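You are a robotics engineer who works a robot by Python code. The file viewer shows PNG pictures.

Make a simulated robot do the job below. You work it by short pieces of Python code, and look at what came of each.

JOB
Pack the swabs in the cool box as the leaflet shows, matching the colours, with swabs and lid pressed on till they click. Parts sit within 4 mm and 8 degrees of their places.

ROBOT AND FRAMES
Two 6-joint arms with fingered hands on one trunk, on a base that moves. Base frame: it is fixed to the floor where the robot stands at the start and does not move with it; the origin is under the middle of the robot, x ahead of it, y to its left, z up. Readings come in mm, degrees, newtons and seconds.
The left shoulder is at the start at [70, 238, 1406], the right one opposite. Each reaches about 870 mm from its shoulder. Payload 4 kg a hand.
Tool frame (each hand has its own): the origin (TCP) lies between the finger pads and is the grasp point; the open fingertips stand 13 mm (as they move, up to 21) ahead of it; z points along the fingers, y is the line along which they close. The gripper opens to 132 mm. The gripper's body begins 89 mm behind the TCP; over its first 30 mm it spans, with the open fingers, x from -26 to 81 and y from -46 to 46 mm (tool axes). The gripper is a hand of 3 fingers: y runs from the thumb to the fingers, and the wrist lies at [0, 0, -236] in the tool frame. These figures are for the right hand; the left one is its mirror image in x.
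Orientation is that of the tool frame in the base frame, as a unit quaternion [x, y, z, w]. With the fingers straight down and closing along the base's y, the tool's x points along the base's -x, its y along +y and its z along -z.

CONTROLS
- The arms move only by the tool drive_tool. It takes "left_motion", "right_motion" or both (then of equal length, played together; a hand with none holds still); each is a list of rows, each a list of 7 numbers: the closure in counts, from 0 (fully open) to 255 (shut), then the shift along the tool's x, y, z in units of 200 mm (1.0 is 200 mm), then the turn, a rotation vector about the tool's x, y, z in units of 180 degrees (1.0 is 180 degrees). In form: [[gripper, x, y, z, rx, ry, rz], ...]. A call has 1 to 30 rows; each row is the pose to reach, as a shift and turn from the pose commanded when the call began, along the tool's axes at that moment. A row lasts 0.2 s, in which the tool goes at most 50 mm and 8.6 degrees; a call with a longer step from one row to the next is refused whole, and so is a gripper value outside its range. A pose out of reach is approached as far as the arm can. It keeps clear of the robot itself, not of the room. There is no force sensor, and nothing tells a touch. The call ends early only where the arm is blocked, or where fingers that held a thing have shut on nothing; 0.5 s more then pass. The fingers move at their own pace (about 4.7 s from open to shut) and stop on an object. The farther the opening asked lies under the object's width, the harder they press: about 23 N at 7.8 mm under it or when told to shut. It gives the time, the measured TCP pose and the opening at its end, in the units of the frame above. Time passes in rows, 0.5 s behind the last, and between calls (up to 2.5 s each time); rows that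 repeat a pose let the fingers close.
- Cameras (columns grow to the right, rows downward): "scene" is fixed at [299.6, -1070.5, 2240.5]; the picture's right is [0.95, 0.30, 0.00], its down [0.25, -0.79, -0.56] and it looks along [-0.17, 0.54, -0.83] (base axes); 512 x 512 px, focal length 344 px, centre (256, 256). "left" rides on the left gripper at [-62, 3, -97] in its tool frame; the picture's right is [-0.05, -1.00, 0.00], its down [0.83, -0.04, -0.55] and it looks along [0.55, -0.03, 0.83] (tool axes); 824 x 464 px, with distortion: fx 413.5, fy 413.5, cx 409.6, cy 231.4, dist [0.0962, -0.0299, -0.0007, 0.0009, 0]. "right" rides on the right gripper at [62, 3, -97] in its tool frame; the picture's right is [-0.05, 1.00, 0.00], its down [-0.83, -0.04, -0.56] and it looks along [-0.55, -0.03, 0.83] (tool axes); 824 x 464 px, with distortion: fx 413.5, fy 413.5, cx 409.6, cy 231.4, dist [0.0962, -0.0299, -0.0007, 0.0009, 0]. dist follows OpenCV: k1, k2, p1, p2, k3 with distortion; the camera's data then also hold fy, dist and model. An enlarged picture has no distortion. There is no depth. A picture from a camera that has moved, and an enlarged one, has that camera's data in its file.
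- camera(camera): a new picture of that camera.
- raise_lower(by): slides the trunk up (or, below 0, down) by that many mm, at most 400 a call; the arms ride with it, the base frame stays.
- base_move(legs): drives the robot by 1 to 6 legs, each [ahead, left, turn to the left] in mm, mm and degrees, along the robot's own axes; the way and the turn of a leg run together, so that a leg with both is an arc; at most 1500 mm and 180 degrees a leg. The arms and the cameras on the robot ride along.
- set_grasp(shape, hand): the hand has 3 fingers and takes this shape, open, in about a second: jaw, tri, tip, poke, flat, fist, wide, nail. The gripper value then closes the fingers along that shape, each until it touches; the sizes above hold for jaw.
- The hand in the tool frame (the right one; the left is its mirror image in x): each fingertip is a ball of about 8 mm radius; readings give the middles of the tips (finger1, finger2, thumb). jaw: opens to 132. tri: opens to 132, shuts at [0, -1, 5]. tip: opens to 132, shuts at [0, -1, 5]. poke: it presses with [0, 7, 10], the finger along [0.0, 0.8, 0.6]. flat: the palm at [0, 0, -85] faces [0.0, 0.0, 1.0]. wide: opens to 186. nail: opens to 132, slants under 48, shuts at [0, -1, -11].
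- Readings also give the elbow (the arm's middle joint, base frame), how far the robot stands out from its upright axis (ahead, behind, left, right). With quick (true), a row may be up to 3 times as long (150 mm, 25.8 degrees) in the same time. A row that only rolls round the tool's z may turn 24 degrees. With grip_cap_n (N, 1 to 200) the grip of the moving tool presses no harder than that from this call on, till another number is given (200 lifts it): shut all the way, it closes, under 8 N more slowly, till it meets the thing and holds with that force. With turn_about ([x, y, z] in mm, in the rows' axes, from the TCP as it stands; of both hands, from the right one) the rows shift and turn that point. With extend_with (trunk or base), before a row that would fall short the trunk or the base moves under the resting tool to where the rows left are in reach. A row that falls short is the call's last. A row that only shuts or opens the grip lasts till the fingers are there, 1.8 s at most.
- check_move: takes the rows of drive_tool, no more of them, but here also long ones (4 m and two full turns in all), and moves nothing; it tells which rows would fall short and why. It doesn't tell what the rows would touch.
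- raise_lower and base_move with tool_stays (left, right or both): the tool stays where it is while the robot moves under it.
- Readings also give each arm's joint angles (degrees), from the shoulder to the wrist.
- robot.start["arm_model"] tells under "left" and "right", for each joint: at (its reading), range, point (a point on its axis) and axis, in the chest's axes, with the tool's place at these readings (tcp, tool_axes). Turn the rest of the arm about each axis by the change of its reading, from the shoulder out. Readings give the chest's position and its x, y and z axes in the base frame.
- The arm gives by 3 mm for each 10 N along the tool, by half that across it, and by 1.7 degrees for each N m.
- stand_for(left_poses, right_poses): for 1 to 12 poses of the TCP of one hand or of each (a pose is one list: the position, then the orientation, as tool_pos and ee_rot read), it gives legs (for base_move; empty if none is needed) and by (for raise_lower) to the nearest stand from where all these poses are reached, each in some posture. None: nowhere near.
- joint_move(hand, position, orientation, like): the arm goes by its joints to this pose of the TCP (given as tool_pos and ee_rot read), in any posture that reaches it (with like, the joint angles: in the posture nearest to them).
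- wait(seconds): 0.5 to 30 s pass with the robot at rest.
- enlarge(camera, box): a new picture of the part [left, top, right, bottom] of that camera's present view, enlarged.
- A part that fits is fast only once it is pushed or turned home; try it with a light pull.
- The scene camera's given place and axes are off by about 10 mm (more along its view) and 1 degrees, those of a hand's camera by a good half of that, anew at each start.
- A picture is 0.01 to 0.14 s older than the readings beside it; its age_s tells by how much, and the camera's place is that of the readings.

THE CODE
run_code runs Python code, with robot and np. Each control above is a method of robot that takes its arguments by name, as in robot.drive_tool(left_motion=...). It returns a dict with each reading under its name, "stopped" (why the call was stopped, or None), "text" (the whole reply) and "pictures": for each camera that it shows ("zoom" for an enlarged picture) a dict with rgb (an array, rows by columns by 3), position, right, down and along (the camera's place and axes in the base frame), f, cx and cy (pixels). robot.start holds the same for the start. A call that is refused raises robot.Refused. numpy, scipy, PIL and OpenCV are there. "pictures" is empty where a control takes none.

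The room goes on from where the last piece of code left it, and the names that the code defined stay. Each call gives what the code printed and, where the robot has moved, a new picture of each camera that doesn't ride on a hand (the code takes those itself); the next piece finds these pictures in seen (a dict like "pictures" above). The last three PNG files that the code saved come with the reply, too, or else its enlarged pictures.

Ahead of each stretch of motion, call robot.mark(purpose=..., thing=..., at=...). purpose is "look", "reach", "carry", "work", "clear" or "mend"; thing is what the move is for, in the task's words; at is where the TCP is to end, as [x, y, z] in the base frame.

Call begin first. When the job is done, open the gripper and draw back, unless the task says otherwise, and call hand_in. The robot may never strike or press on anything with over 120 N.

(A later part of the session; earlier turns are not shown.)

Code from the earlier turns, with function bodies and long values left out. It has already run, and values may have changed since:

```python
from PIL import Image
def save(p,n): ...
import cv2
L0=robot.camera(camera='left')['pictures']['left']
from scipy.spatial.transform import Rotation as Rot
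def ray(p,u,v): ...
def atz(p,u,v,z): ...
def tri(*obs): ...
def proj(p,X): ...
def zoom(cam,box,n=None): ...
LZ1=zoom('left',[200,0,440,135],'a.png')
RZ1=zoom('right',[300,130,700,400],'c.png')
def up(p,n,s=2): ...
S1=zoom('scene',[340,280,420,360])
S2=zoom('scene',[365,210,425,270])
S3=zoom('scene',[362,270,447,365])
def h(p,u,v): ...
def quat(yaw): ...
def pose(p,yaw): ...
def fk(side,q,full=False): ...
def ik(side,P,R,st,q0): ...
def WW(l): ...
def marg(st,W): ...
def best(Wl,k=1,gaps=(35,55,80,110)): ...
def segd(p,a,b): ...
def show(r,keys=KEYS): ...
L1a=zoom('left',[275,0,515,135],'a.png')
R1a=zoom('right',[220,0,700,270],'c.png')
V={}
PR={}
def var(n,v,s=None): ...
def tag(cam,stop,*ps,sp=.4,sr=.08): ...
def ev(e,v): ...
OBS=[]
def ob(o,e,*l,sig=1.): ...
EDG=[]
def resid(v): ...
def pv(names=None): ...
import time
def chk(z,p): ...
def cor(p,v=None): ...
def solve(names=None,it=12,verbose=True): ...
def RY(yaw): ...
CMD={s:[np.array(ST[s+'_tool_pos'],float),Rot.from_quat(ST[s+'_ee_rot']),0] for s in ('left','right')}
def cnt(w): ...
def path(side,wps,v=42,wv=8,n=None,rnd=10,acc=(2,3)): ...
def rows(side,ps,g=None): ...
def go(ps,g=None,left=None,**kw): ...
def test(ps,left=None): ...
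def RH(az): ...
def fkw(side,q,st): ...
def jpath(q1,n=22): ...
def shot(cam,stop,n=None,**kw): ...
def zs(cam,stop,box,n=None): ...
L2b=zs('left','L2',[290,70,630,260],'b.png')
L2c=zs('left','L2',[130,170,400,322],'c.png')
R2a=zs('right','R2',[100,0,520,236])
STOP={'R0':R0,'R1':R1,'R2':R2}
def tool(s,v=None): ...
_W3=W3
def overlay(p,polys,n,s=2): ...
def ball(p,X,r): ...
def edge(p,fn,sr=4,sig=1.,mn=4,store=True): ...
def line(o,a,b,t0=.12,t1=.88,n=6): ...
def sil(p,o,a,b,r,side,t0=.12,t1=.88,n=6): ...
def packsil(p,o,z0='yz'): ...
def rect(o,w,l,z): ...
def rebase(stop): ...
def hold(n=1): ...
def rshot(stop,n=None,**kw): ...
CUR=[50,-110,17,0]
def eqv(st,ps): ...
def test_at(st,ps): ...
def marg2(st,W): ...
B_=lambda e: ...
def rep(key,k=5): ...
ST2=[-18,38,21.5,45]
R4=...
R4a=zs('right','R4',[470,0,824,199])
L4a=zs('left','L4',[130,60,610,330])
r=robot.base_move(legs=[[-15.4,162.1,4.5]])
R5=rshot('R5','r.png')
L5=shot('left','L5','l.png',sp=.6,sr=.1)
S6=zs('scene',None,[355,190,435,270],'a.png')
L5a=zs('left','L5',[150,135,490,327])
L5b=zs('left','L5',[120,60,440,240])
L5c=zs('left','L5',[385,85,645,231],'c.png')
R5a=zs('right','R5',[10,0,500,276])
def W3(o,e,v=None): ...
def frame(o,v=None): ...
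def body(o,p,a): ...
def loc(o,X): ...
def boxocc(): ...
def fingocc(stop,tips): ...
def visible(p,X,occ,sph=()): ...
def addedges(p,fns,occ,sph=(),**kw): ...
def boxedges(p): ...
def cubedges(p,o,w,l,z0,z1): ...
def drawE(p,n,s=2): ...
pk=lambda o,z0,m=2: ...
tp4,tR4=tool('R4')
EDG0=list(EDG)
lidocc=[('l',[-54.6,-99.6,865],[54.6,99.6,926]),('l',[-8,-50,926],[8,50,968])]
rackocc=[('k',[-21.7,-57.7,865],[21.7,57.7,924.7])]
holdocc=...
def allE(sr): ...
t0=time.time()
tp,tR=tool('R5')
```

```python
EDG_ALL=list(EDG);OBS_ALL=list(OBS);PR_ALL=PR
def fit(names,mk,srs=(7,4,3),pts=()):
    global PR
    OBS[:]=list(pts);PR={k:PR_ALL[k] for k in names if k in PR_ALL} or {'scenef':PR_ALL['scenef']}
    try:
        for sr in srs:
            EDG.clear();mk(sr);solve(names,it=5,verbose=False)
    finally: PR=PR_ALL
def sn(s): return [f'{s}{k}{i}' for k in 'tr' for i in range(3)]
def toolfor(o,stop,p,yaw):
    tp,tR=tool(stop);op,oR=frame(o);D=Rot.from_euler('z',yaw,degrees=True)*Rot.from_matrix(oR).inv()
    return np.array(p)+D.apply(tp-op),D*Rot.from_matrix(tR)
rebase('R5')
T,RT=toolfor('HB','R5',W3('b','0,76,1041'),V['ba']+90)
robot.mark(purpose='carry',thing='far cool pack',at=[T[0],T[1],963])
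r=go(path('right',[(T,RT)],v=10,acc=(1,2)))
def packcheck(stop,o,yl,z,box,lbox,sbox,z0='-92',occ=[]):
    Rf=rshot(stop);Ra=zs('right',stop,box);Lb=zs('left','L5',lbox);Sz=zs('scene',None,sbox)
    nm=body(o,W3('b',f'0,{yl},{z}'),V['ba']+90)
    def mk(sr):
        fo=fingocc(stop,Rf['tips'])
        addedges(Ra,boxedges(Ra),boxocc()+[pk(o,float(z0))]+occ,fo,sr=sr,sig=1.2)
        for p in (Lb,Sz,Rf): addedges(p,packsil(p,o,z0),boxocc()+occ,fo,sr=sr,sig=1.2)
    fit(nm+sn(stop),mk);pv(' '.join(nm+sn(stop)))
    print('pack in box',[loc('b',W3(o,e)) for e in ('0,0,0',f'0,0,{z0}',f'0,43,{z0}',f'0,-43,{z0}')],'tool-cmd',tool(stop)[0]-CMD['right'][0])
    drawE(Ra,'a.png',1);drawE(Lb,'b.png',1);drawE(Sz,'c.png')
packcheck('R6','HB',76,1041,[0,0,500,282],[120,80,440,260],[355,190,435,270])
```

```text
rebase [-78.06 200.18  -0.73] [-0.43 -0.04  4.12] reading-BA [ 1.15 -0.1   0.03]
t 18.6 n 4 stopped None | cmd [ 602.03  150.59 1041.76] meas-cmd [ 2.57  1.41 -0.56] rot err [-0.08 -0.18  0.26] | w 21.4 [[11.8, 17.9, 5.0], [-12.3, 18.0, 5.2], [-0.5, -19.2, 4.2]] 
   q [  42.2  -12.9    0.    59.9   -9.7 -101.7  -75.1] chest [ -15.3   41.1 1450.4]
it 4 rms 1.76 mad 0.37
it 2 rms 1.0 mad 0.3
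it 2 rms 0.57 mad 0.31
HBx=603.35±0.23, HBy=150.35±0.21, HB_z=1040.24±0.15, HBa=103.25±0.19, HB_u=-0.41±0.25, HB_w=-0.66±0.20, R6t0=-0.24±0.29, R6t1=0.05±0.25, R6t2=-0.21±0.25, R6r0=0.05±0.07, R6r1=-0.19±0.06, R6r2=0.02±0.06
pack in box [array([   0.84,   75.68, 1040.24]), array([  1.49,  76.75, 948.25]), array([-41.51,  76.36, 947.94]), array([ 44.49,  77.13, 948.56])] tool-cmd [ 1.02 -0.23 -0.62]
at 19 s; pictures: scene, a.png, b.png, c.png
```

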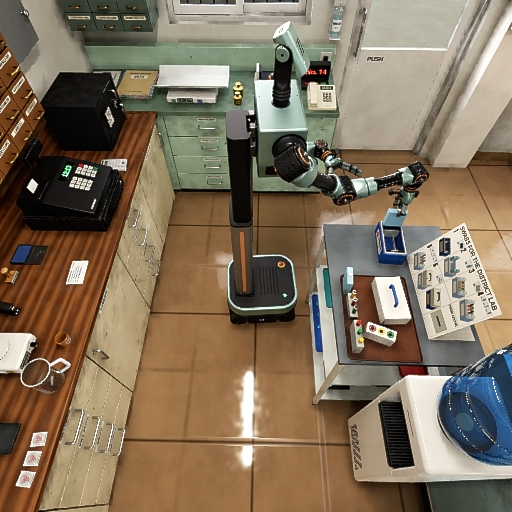

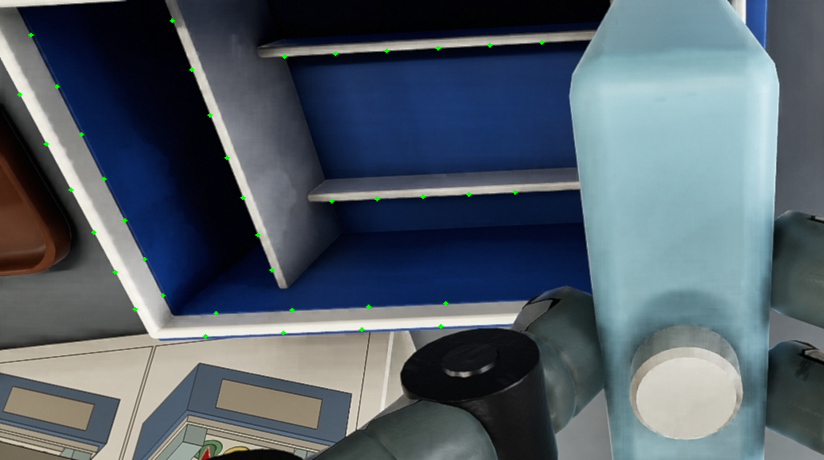

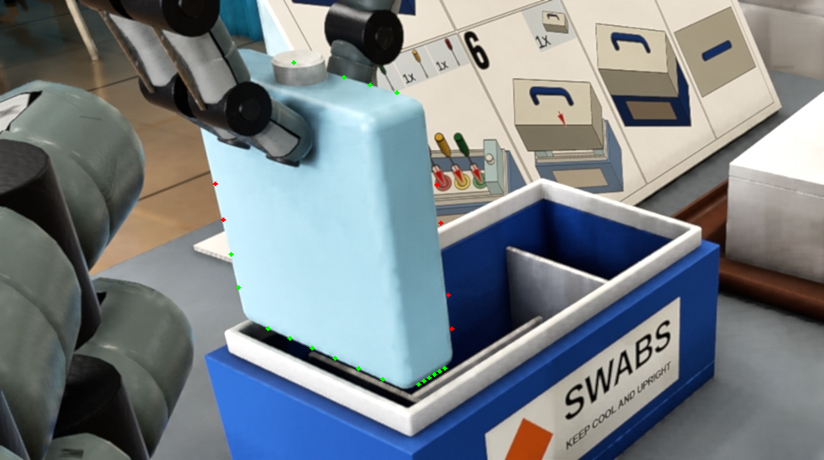

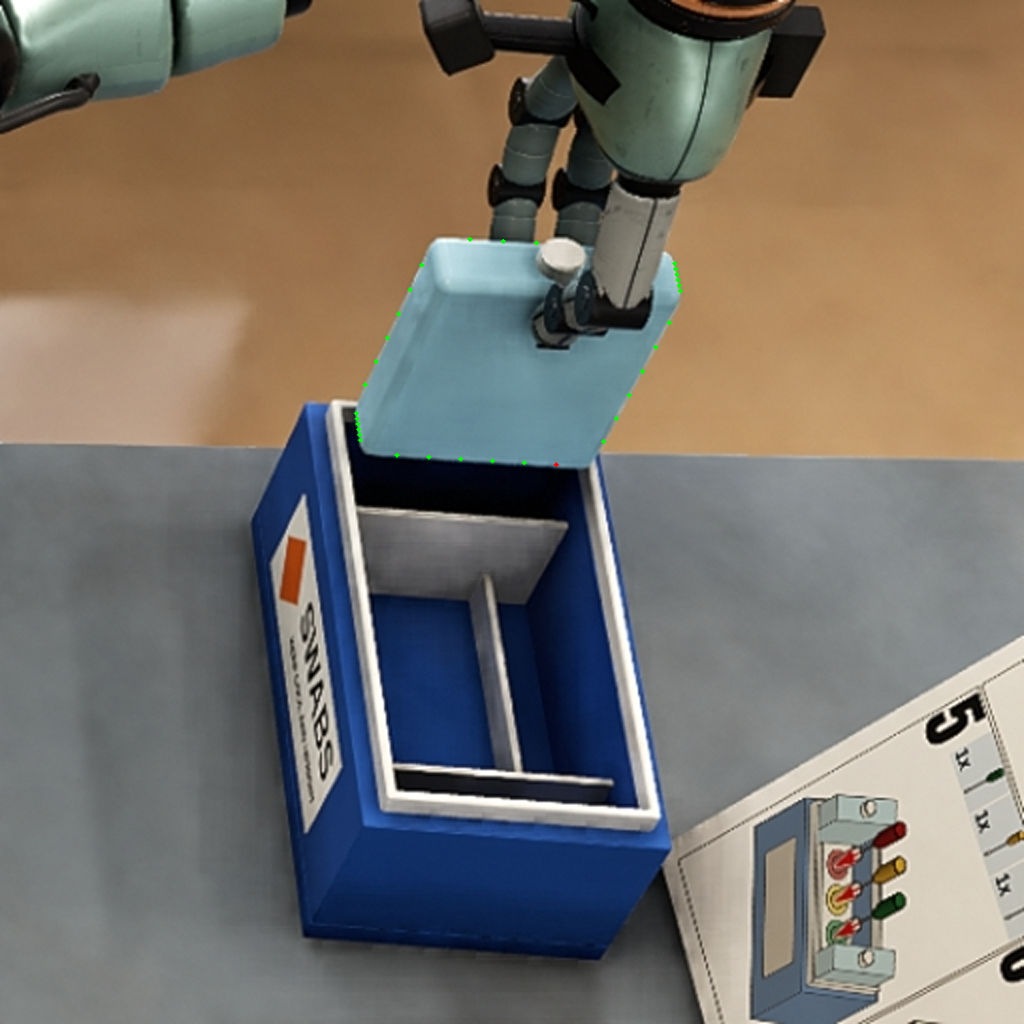

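```python
def packcheck(stop,o,yl,z,box,lbox,sbox,z0='-92',occ=[]):
    ls='L'+stop[1:];Rf=rshot(stop);Ra=zs('right',stop,box);shot('left',ls,sp=1,sr=.12);Lb=zs('left',ls,lbox);Lc=zs('left',ls,[180,90,620,337]);Sz=zs('scene',None,sbox)
    tp,tR=tool(stop);nm=body(o,tp,V['ba']+90)
    def mk(sr):
        fo=fingocc(stop,Rf['tips'])
        for p in (Ra,Lb,Lc): addedges(p,boxedges(p),boxocc()+[pk(o,float(z0))]+occ,fo,sr=sr,sig=1.2)
        addedges(Lc,cubedges(Lc,'l','lw','ll','yz','lz'),[pk(o,float(z0))],fo,sr=sr,sig=1.2)
        for p in (Lb,Sz,Rf): addedges(p,packsil(p,o,z0),boxocc()+occ,fo,sr=sr,sig=1.2)
    fit(nm+sn(stop)+sn(ls),mk);pv(' '.join(nm+sn(stop)+sn(ls)))
    print('pack in box',[loc('b',W3(o,e)) for e in ('0,0,0',f'0,0,{z0}',f'0,43,{z0}',f'0,-43,{z0}')],'tool-cmd',tool(stop)[0]-CMD['right'][0],'Lcam',cor(Lb)['position'],cor(L5)['position'])
    tp,tR=tool(stop);print('in hand',(frame(o)[0]-tp)@tR,(W3(o,f'0,0,{z0}')-tp)@tR)
    drawE(Ra,'a.png',1);drawE(Lb,'b.png',2);drawE(Sz,'c.png',1)
packcheck('R6','HB',76,1041,[0,0,500,282],[120,80,440,260],[355,190,435,270])
```

```text
it 3 rms 1.21 mad 0.17
it 2 rms 0.54 mad 0.18
it 1 rms 0.4 mad 0.17
HBx=603.24±0.23, HBy=149.71±0.21, HB_z=1040.64±0.17, HBa=102.70±0.18, HB_u=0.06±0.24, HB_w=-0.07±0.19, R6t0=-0.96±0.29, R6t1=-0.29±0.25, R6t2=-0.36±0.26, R6r0=-0.02±0.07, R6r1=-0.07±0.06, R6r2=0.03±0.06, L6t0=0.22±0.45, L6t1=-0.88±0.45, L6t2=0.52±0.35, L6r0=0.09±0.05, L6r1=0.03±0.05, L6r2=-0.04±0.06
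pack in box [array([   0.58,   75.08, 1040.64]), array([  0.48,  75.2 , 948.64]), array([-42.52,  75.21, 948.68]), array([ 43.48,  75.18, 948.59])] tool-cmd [ 0.86 -0.73 -0.62] Lcam [ 269.97  301.31 1162.73] [ 268.46  302.45 1162.88]
in hand [-0.3  -0.22  0.51] [ 0.72 -0.42 92.5 ]
at 19 s; pictures: a.png, b.png, c.png
```

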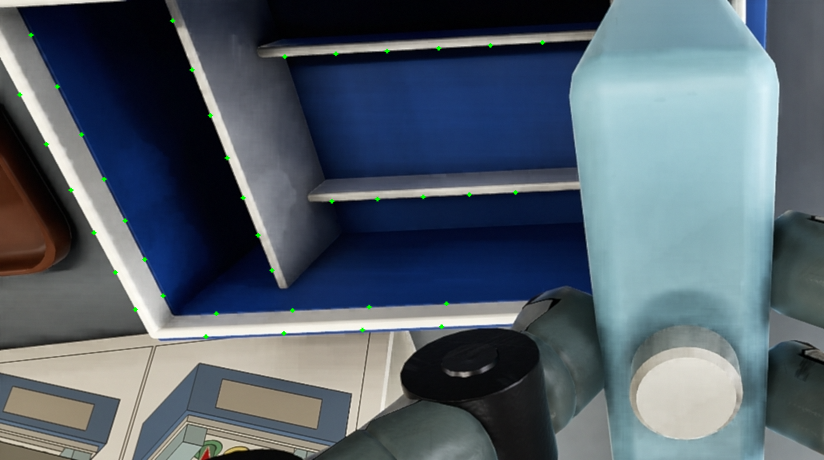

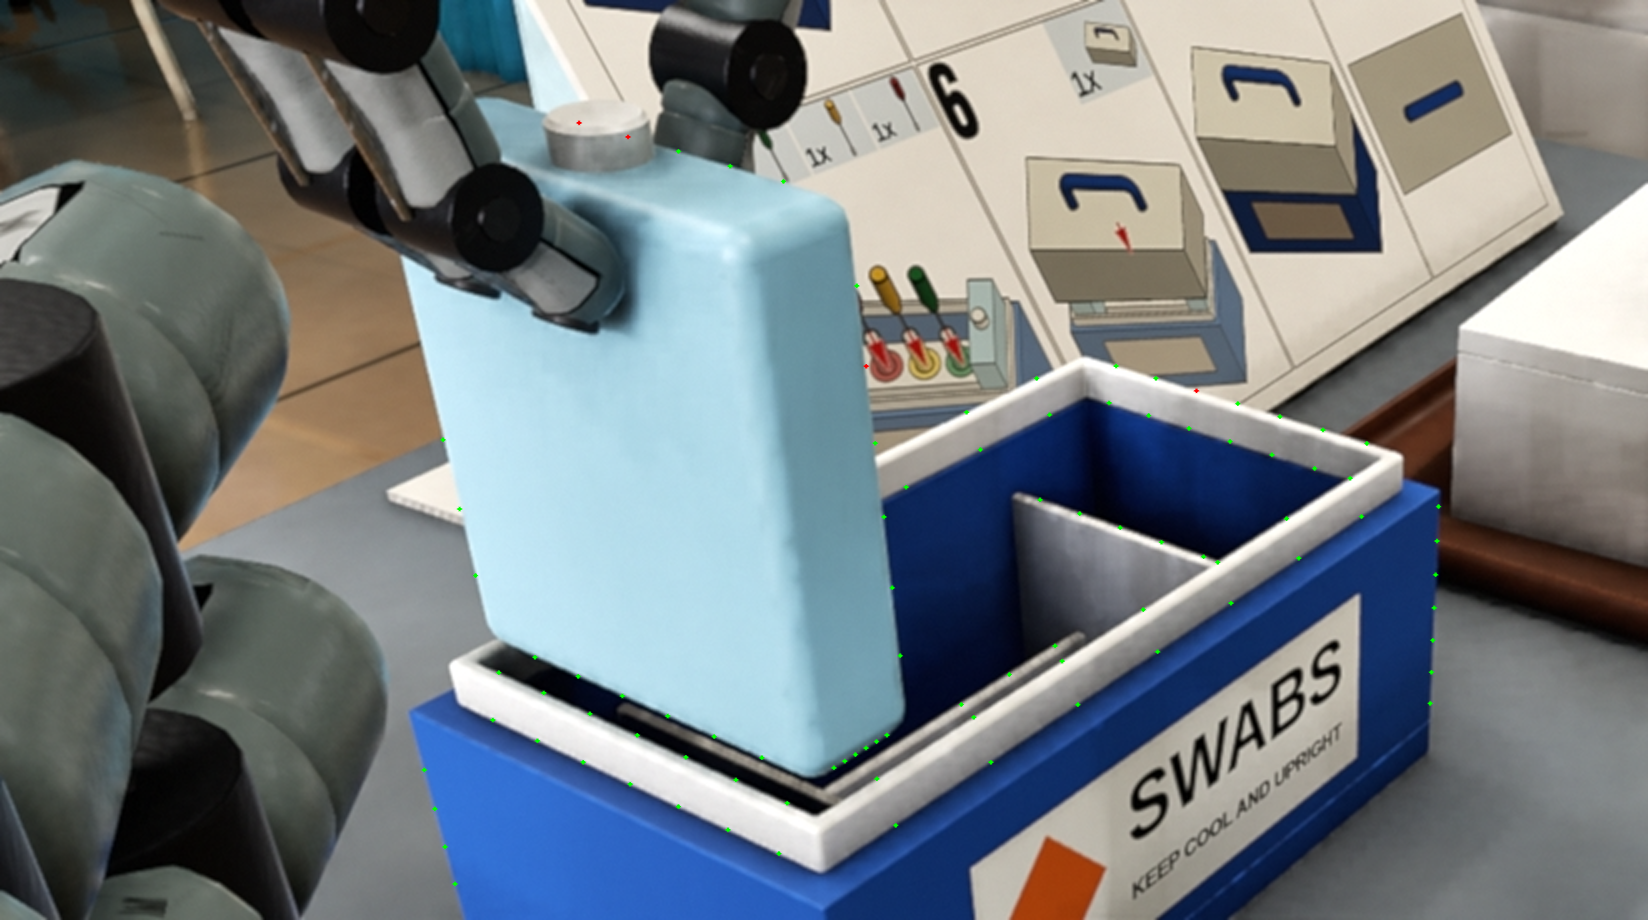

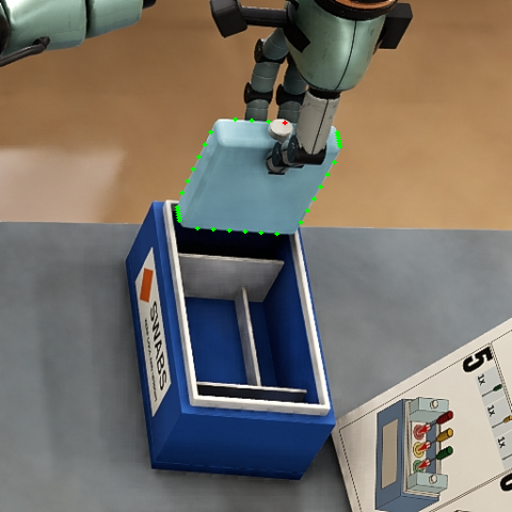

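```python
def ok(ps):
    t=robot.check_move(right_motion=rows('right',ps))['text']
    if not t.startswith('every row'): print(t);raise RuntimeError('reach')
    return ps
BR=frame('b')[1]
p0=CMD['right'][0]
ps=ok(path('right',[(p0+BR@[-.5,.7,-25],None),(p0+BR@[-.5,.8,-78],None)],v=12,rnd=0))
r=go(ps)
packcheck('R7','HB',76,962,[0,0,824,464],[120,110,440,290],[355,190,435,270])
```

```text
t 20.8 n 9 stopped None | cmd [601.37 151.26 963.76] meas-cmd [ 3.53  2.24 10.44] rot err [ 0.23 -0.84  0.26] | w 25.3 [[11.8, 22.2, 4.9], [-11.5, 21.6, 5.8], [0.2, -13.7, 0.0]] 
   q [ 42.5 -11.9   0.   46.9  -8.7 -88.8 -73.6] chest [ -19.    42.2 1450.4]
it 4 rms 1.26 mad 0.22
it 4 rms 0.62 mad 0.21
it 4 rms 0.48 mad 0.21
HBx=603.87±0.47, HBy=155.63±0.34, HB_z=971.92±0.49, HBa=102.52±0.35, HB_u=-0.58±0.95, HB_w=3.77±0.39, R7t0=-0.41±0.39, R7t1=-0.59±0.30, R7t2=-1.24±0.33, R7r0=0.03±0.08, R7r1=-0.10±0.08, R7r2=0.00±0.08, L7t0=-0.28±0.52, L7t1=0.22±0.49, L7t2=-0.21±0.38, L7r0=-0.06±0.05, L7r1=-0.01±0.05, L7r2=0.06±0.06
pack in box [array([  2.5 ,  80.72, 971.92]), array([  3.42,  74.66, 880.13]), array([-39.58,  74.8 , 879.69]), array([ 46.41,  74.53, 880.56])] tool-cmd [ 1.43  3.   10.54] Lcam [ 268.16  302.79 1162.97] [ 268.46  302.45 1162.88]
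in hand [-1.3   1.09  2.41] [-0.24 -5.32 94.18]
at 21 s; pictures: scene, a.png, b.png, c.png
```

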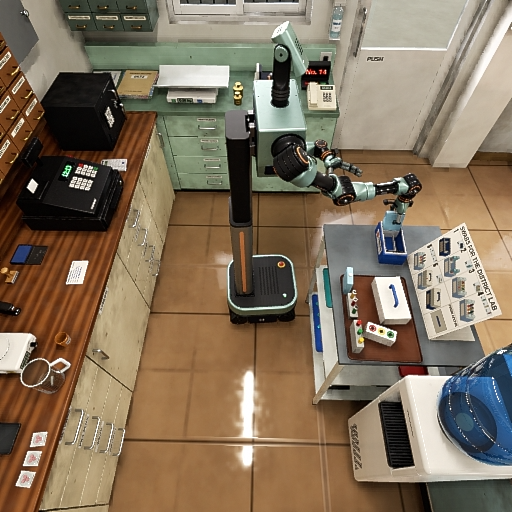

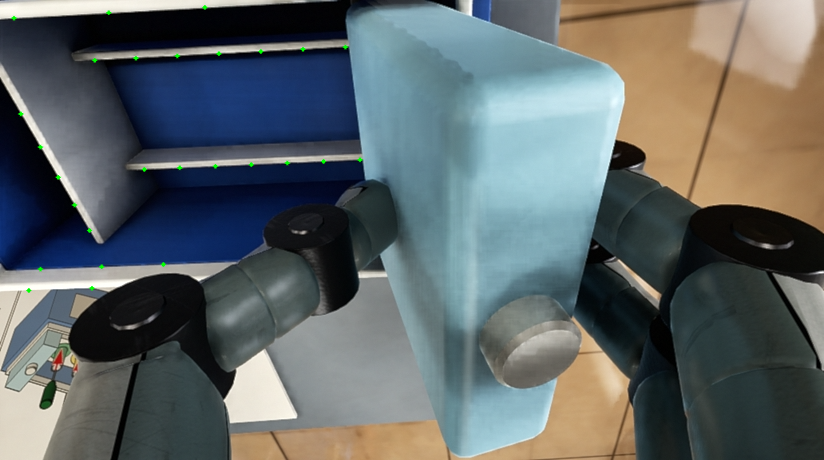

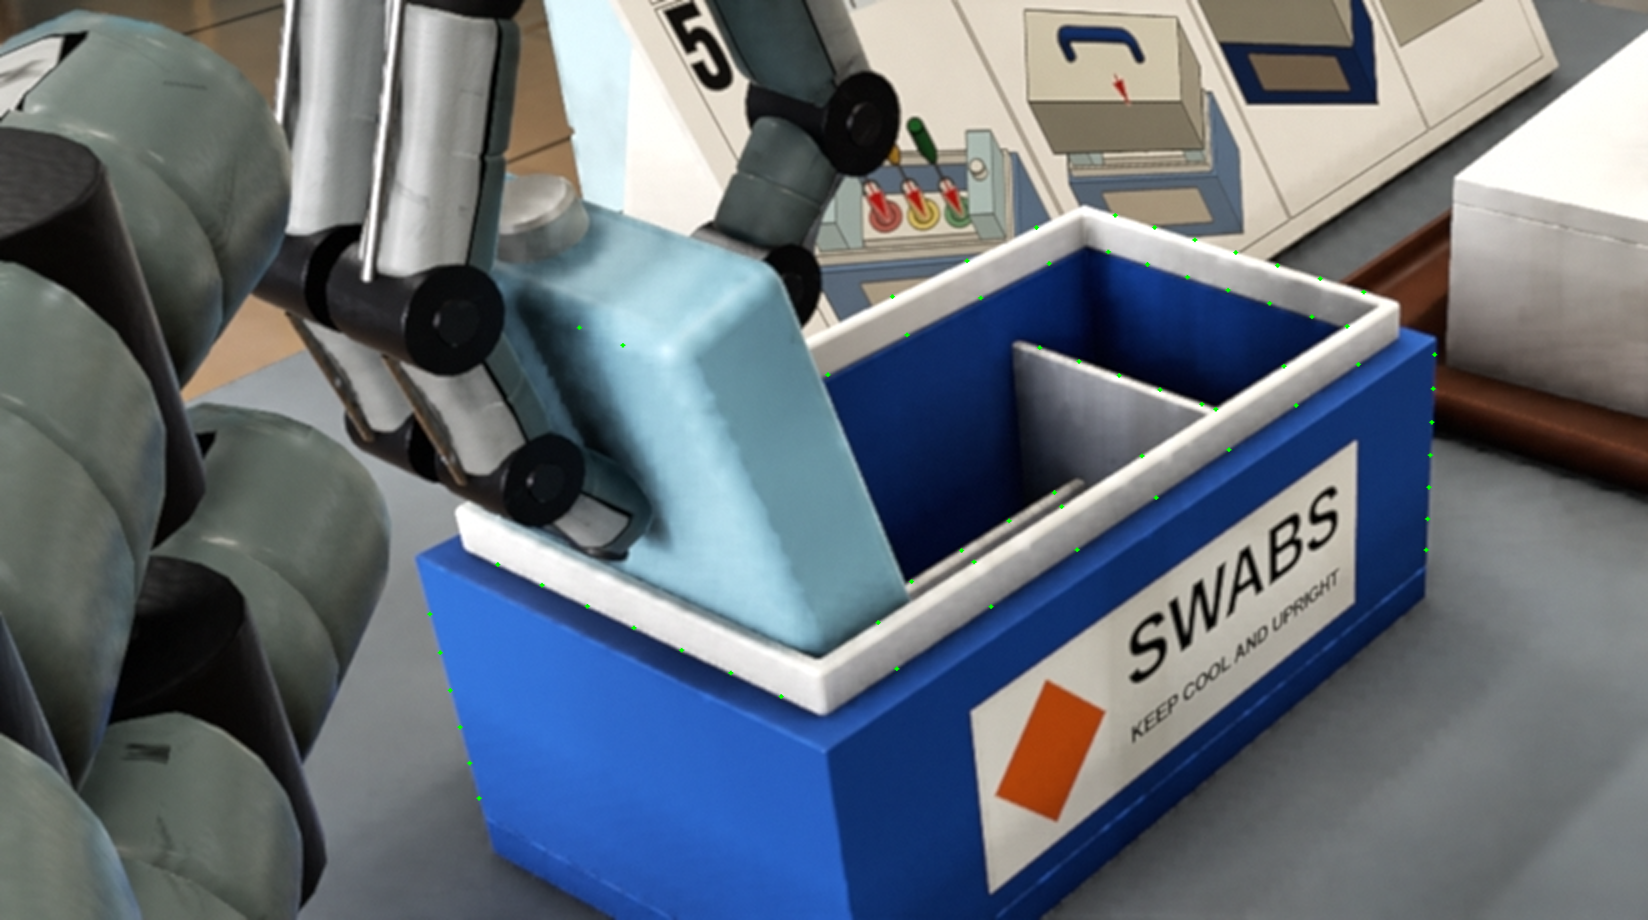

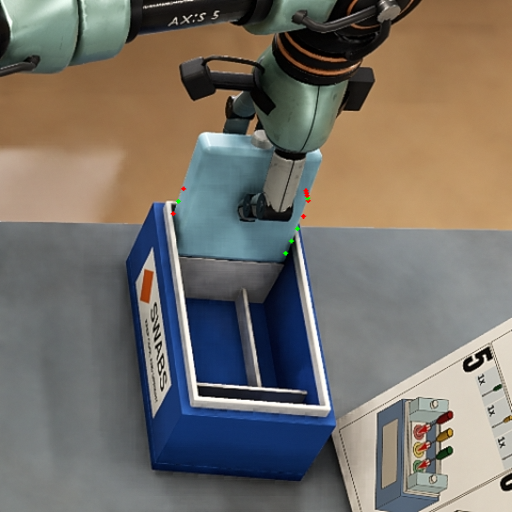

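```python
R7=STOP['R7'];L7b=zs('left','L7',[120,110,440,290]);S7=zs('scene',None,[372,200,422,250],'c.png')
print(tri((cor(R7),539,357),(cor(L7b),267,100)))
nm=body('HB',W3('b','0,95,1005'),V['ba']+90);V['HB_w']=17
pts=[('HB','0,0,13',R7,539,357,2),('HB','0,0,13',L7b,267,100,2)]
fo=fingocc('R7',R7['tips'])
def mk(sr):
    for p in (L7b,S7,R7): addedges(p,packsil(p,'HB','-92'),boxocc(),fo,sr=sr,sig=1.2)
fit(nm[:3],lambda sr:None,srs=(1,),pts=pts)
fit(nm,mk,srs=(16,10,6,4),pts=pts);pv(' '.join(nm))
print([loc('b',W3('HB',e)) for e in ('0,0,0','0,0,-92','-13,43,-92','-13,-43,-92','13,43,-92','13,-43,-92')])
tp,tR=tool('R7');print('tool',loc('b',tp),'tips in pack',loc('HB',tp+R7['tips']@tR.T))
drawE(R7,'a.png',1);drawE(L7b,'b.png',1)
```

```text
(array([ 596.6,  170.3, 1022.2]), [0.2, 0.2])
it 2 rms 0.32 mad 0.29
it 4 rms 4.94 mad 0.83
it 2 rms 2.48 mad 0.6
it 1 rms 1.43 mad 0.53
it 1 rms 1.09 mad 0.51
HBx=599.75±0.12, HBy=167.75±0.10, HB_z=1007.69±0.10, HBa=102.86±0.16, HB_u=0.01±0.17, HB_w=15.34±0.14
[array([   1.15,   93.45, 1007.69]), array([  1.19,  69.11, 918.97]), array([-41.78,  56.47, 922.42]), array([ 44.22,  56.67, 922.4 ]), array([-41.84,  81.54, 915.54]), array([ 44.16,  81.74, 915.52])]
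tool [  1.15  79.62 974.3 ] tips in pack [[ 18.25  11.75 -34.87]
 [ 17.81 -11.56 -35.4 ]
 [-17.7    0.2  -39.53]]
at 21 s; pictures: c.png, a.png, b.png
```

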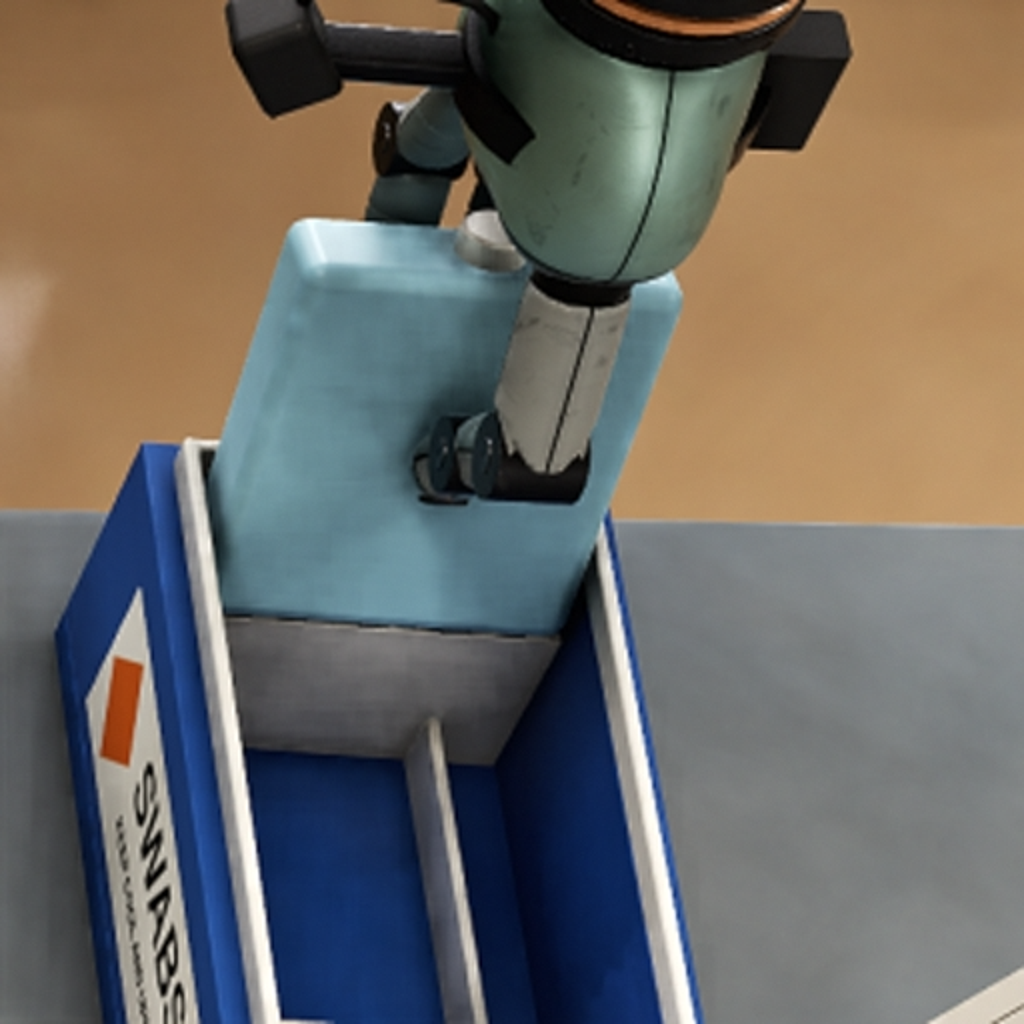

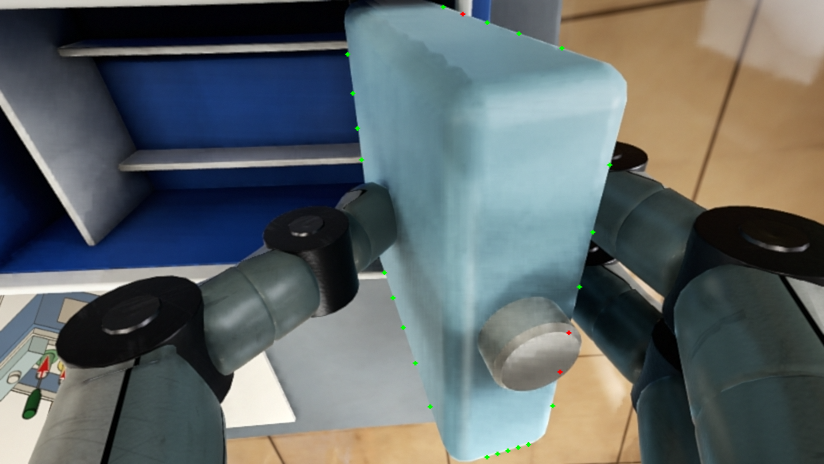

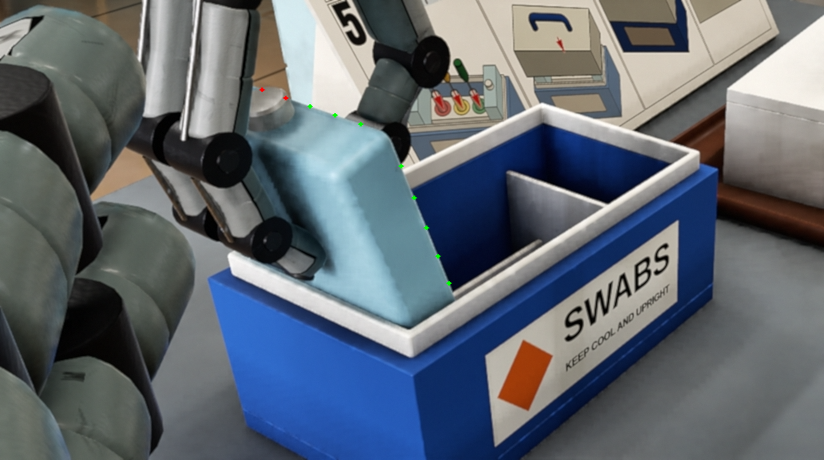

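```python
p0=CMD['right'][0]
ps=[(p0+BR@np.array(d,float),CMD['right'][1]) for d in ([0,2,6],[.5,5,10.5],[.5,5,10.5],[1,8.2,14],[1,10.6,22],[1,13,31],[1,15,38],[1,16,42])]
ok(ps)
robot.mark(purpose='mend',thing='far cool pack',at=ps[-1][0].tolist())
r=go(ps,[255,255]+[cnt(34)]*6)
def packfit(stop,o,box,lbox,sbox,z0='-92',occ=[],srs=(12,7,4,3),pts=None):
    ls='L'+stop[1:];Rf=rshot(stop);Ra=zs('right',stop,box);shot('left',ls,sp=1,sr=.12);Lb=zs('left',ls,lbox);Lc=zs('left',ls,[180,90,620,337]);Sz=zs('scene',None,sbox)
    nm=[o+k_ for k_ in ('x','y','_z','a','_u','_w')]
    def mk0(sr):
        fo=fingocc(stop,Rf['tips'])
        for p in (Ra,Lb,Lc): addedges(p,boxedges(p),boxocc()+[pk(o,float(z0),4)]+occ,fo,sr=sr,sig=1.2)
        addedges(Lc,cubedges(Lc,'l','lw','ll','yz','lz'),[pk(o,float(z0))],fo,sr=sr,sig=1.2)
    fit(sn(stop)+sn(ls),mk0,srs=(6,3))
    def mk(sr):
        fo=fingocc(stop,Rf['tips'])+[(W3(o,f'0,0,{z0}+102'),9)]
        for p in (Lb,Sz,Rf): addedges(p,packsil(p,o,z0),boxocc()+occ,fo,sr=sr,sig=1.2)
    fit(nm,mk,srs=srs);pv(' '.join(nm))
    print('pack in box',[loc('b',W3(o,e)) for e in ('0,0,0',f'0,0,{z0}',f'0,43,{z0}',f'0,-43,{z0}')],'tool-cmd',(tool(stop)[0]-CMD['right'][0])@BR)
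    tp,tR=tool(stop);print('tool',loc('b',tp),'tips in pack',loc(o,tp+Rf['tips']@tR.T))
    drawE(Rf,'a.png',1);drawE(Lb,'b.png',1);drawE(Sz,'c.png',1);return Rf,Lb,Sz
_=packfit('R8','HB',[0,0,600,338],[120,100,440,280],[360,190,430,260])
```

```text
t 23.4 n 8 stopped None | cmd [ 598.82  167.08 1005.76] meas-cmd [ 1.58 -1.08 -1.16] rot err [ 0.25 -0.03  0.38] | w 32.7 [[12.5, 24.8, 5.9], [-11.9, 25.9, 6.3], [0.1, -23.4, 3.0]] 
   q [ 43.1 -13.6   0.   51.3  -9.5 -94.4 -73.1] chest [ -16.6   41.1 1450. ]
it 2 rms 0.59 mad 0.15
it 2 rms 0.36 mad 0.16
it 4 rms 3.22 mad 0.45
it 2 rms 0.72 mad 0.24
it 0 rms 0.49 mad 0.24
it 0 rms 0.46 mad 0.24
HBx=598.24±0.18, HBy=172.34±0.15, HB_z=1005.99±0.14, HBa=102.86±0.19, HB_u=0.25±0.28, HB_w=20.90±0.17
pack in box [array([   0.69,   98.26, 1005.99]), array([  0.37,  65.43, 920.04]), array([-42.63,  65.37, 920.23]), array([ 43.37,  65.5 , 919.86])] tool-cmd [ 0.1  -1.03 -0.8 ]
tool [   0.2    91.98 1004.96] tips in pack [[ 19.77  12.99   0.2 ]
 [ 20.89 -11.41   0.5 ]
 [-26.2    0.52 -14.53]]
at 23 s; pictures: scene, a.png, b.png, c.png
```

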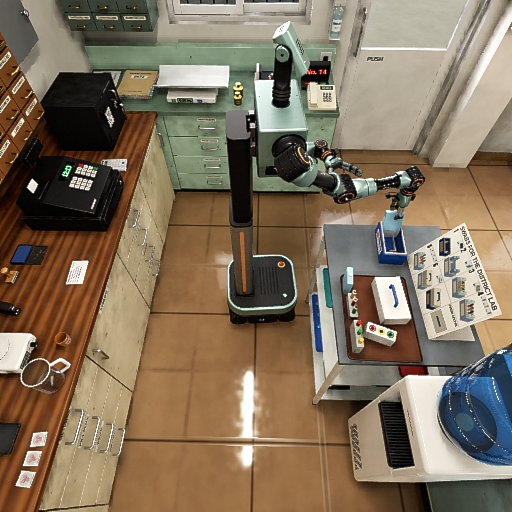

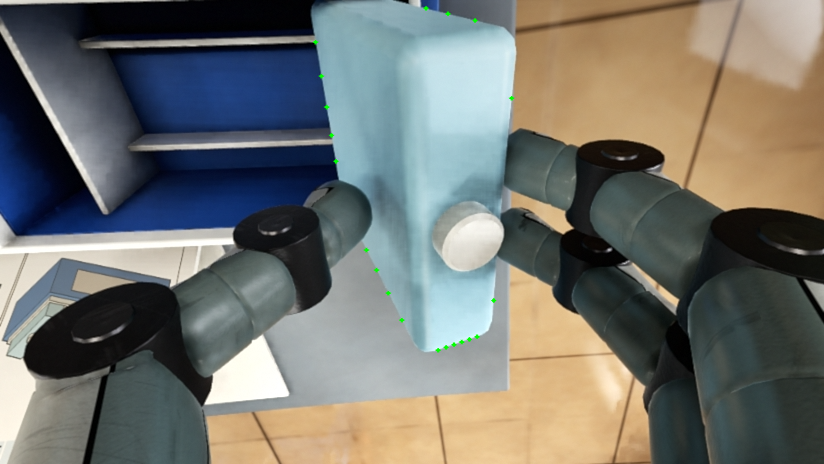

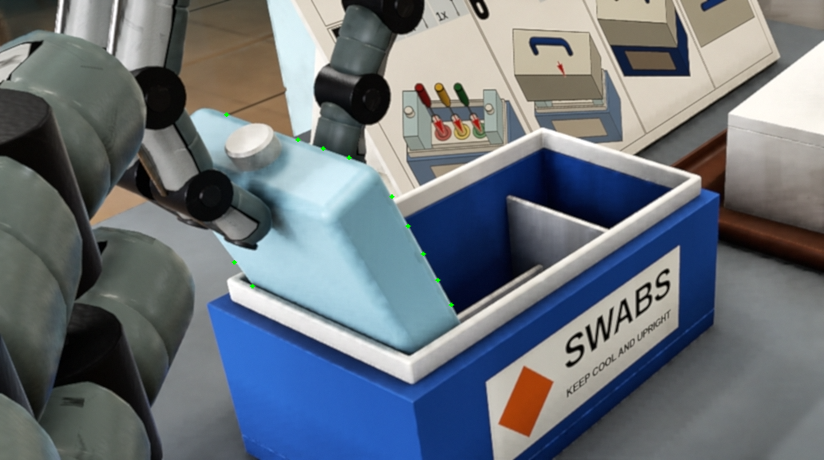

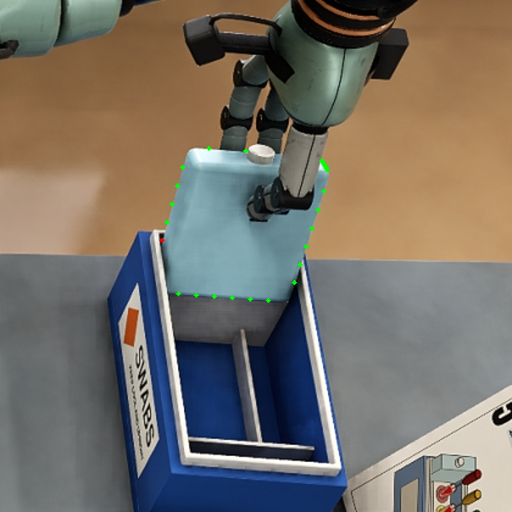

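```python
rebase('R8')
T=W3('b','0.3,65.8,1011');Rp=RY(180+V['ba'])
ps=ok(path('right',[(T,Rp)],v=6,acc=(1,2)))
robot.mark(purpose='mend',thing='far cool pack',at=T.tolist())
r=go(ps+[ps[-1]],[cnt(34)]*(len(ps)-2)+[cnt(30)]*2+[255])
body('HB',W3('b','0,65.4,1012.6'),V['ba']+90)
_=packfit('R9','HB',[0,0,824,464],[120,100,440,280],[360,190,430,260])
```

```text
rebase [ 0.32 -0.98 -0.8 ] [0.17 0.1  0.1 ] reading-BA [ 1.26 -0.1  -0.36]
t 25.8 n 7 stopped None | cmd [ 605.01  140.59 1011.  ] meas-cmd [ 1.69 -1.69 -0.9 ] rot err [ 0.04 -0.34  0.37] | w 22.6 [[12.0, 18.5, 5.2], [-11.7, 18.4, 5.4], [-0.5, -19.0, 3.1]] 
   q [ 41.4 -11.3   0.   55.8  -8.7 -97.2 -75.2] chest [ -16.2   41.  1449.9]
it 2 rms 0.67 mad 0.14
it 1 rms 0.28 mad 0.13
it 2 rms 3.05 mad 0.23
it 1 rms 0.9 mad 0.21
it 1 rms 0.53 mad 0.22
it 0 rms 0.41 mad 0.21
HBx=605.92±0.18, HBy=139.73±0.09, HB_z=1013.09±0.14, HBa=102.64±0.16, HB_u=0.08±0.26, HB_w=0.40±0.16
pack in box [array([   1.  ,   64.75, 1013.09]), array([  0.86,  64.11, 921.09]), array([-42.14,  64.17, 921.16]), array([ 43.86,  64.04, 921.03])] tool-cmd [ 0.52 -1.05 -1.33]
tool [   0.82   64.75 1009.67] tips in pack [[ 18.49  12.25  -8.57]
 [ 18.53 -11.45  -8.65]
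 [-18.95  -0.46  -6.65]]
at 26 s; pictures: scene, a.png, b.png, c.png
```

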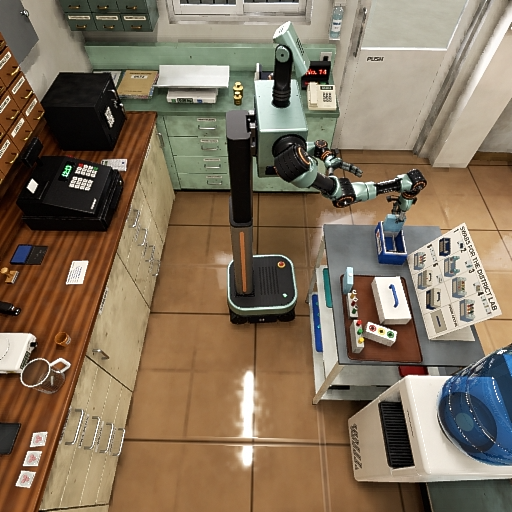

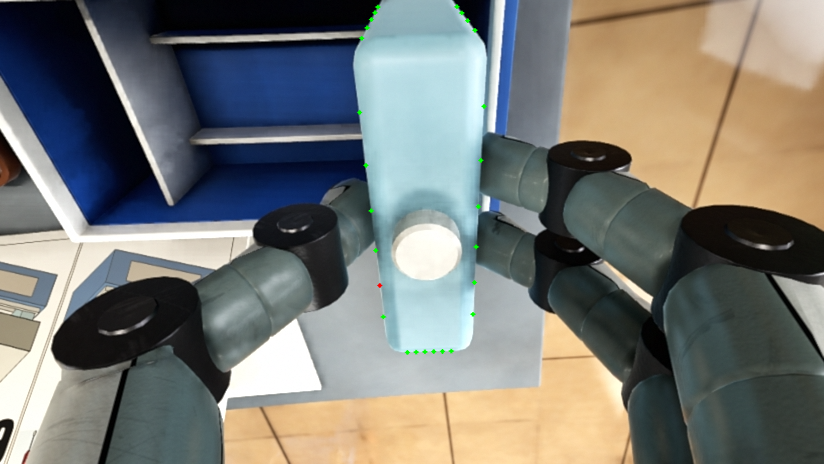

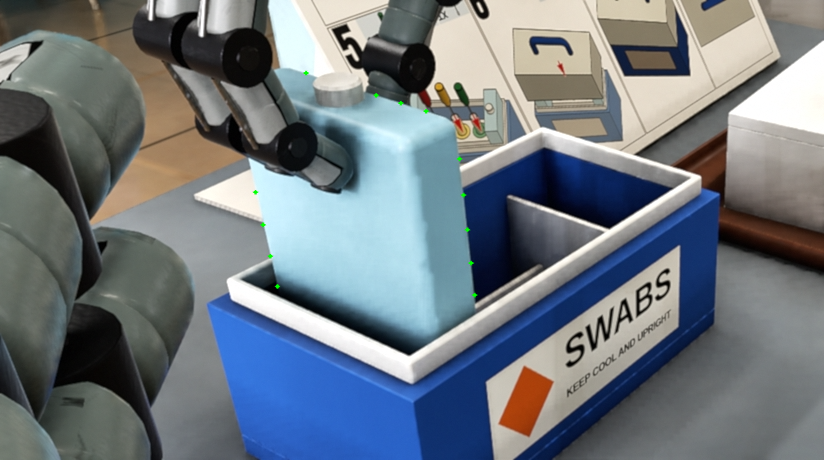

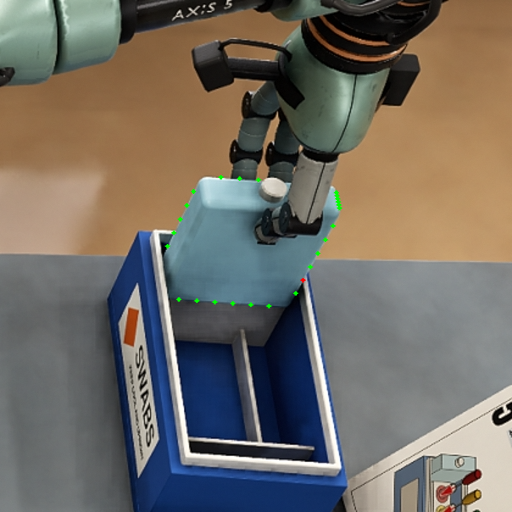

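```python
p0=CMD['right'][0];R_=CMD['right'][1]
Rn=Rot.from_rotvec(BR@[1,0,0]*np.radians(.5))*R_
ps=ok([(p0+BR@np.array(d,float),Rn) for d in ([0,0,3],[-.4,4,4],[-.7,9,4],[-.7,12,4])])
r=go(ps)
body('HB',W3('b','0,76.7,1016'),V['ba']+90)
_=packfit('R10','HB',[0,0,824,464],[120,100,440,280],[360,190,430,260],srs=(7,4,3))
```

```text
t 26.9 n 4 stopped None | cmd [ 601.68  152.14 1015.  ] meas-cmd [ 0.62 -1.04  0.  ] rot err [-0.12 -0.3  -0.21] | w 22.0 [[12.0, 18.5, 5.2], [-11.4, 18.7, 4.5], [-0.5, -17.7, 2.8]] 
   q [ 42.  -12.4   0.   55.6  -9.  -97.7 -74. ] chest [ -16.3   41.1 1450. ]
it 2 rms 0.6 mad 0.17
it 1 rms 0.32 mad 0.16
it 3 rms 0.77 mad 0.26
it 1 rms 0.58 mad 0.26
it 1 rms 0.38 mad 0.22
HBx=601.80±0.18, HBy=151.41±0.10, HB_z=1018.74±0.14, HBa=102.24±0.17, HB_u=0.25±0.26, HB_w=0.84±0.17
pack in box [array([  -0.44,   77.06, 1018.74]), array([ -0.85,  75.71, 926.75]), array([-43.85,  76.08, 926.93]), array([ 42.15,  75.35, 926.56])] tool-cmd [-0.41 -1.13  0.53]
tool [  -0.81   76.67 1015.53] tips in pack [[ 18.22  12.36  -8.13]
 [ 18.47 -11.03  -7.22]
 [-17.99  -0.23  -6.38]]
at 27 s; pictures: scene, a.png, b.png, c.png
```

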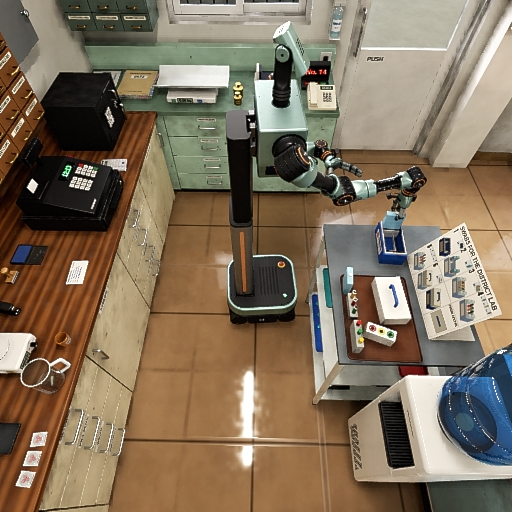

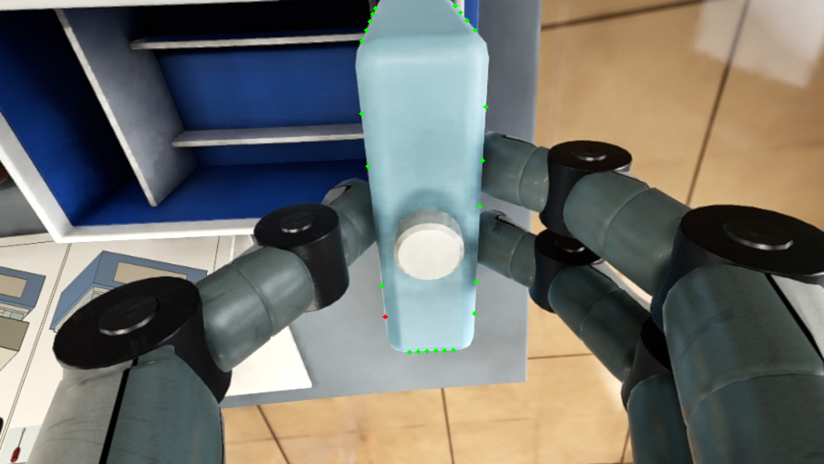

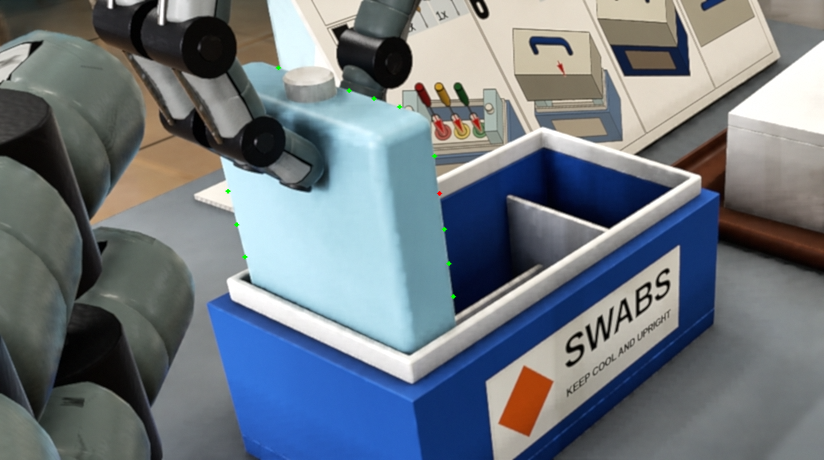

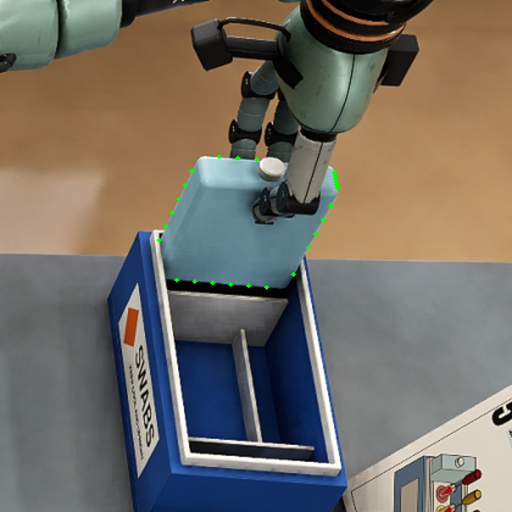

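```python
rebase('R10')
T,RT=toolfor('HB','R10',W3('b','0,76.8,1017.5'),V['ba']+90)
ps=ok([(T-[0,0,z],RT) for z in (0,2,5,8,11)])
r=go(ps)
body('HB',W3('b','0,76.5,1007'),V['ba']+90)
_=packfit('R11','HB',[0,0,824,464],[120,100,440,280],[360,190,430,260],srs=(7,4,3))
```

```text
rebase [-0.15 -1.2   0.53] [-0.08 -0.28 -0.32] reading-BA [ 0.77  0.16 -0.53]
t 28.2 n 5 stopped None | cmd [ 602.02  150.83 1003.29] meas-cmd [3.68 0.47 1.71] rot err [-0.11  0.01  0.54] | w 21.9 [[12.0, 18.5, 5.2], [-11.4, 18.7, 4.5], [-0.5, -17.7, 2.8]] 
   q [ 41.7 -12.    0.   54.   -8.  -95.4 -74.8] chest [ -16.2   40.8 1450. ]
it 2 rms 0.78 mad 0.18
it 2 rms 0.34 mad 0.17
it 4 rms 1.63 mad 0.26
it 1 rms 0.71 mad 0.28
it 1 rms 0.57 mad 0.22
HBx=603.35±0.19, HBy=151.47±0.10, HB_z=1007.12±0.15, HBa=102.98±0.17, HB_u=-0.08±0.28, HB_w=0.19±0.18
pack in box [array([   1.08,   76.78, 1007.12]), array([  1.21,  76.48, 915.12]), array([-41.79,  76.29, 915.06]), array([ 44.21,  76.67, 915.18])] tool-cmd [ 1.17 -0.09  0.56]
tool [   0.82   76.35 1003.85] tips in pack [[ 18.14  12.35  -8.08]
 [ 18.46 -11.04  -7.26]
 [-18.04  -0.35  -6.49]]
at 28 s; pictures: scene, a.png, b.png, c.png
```

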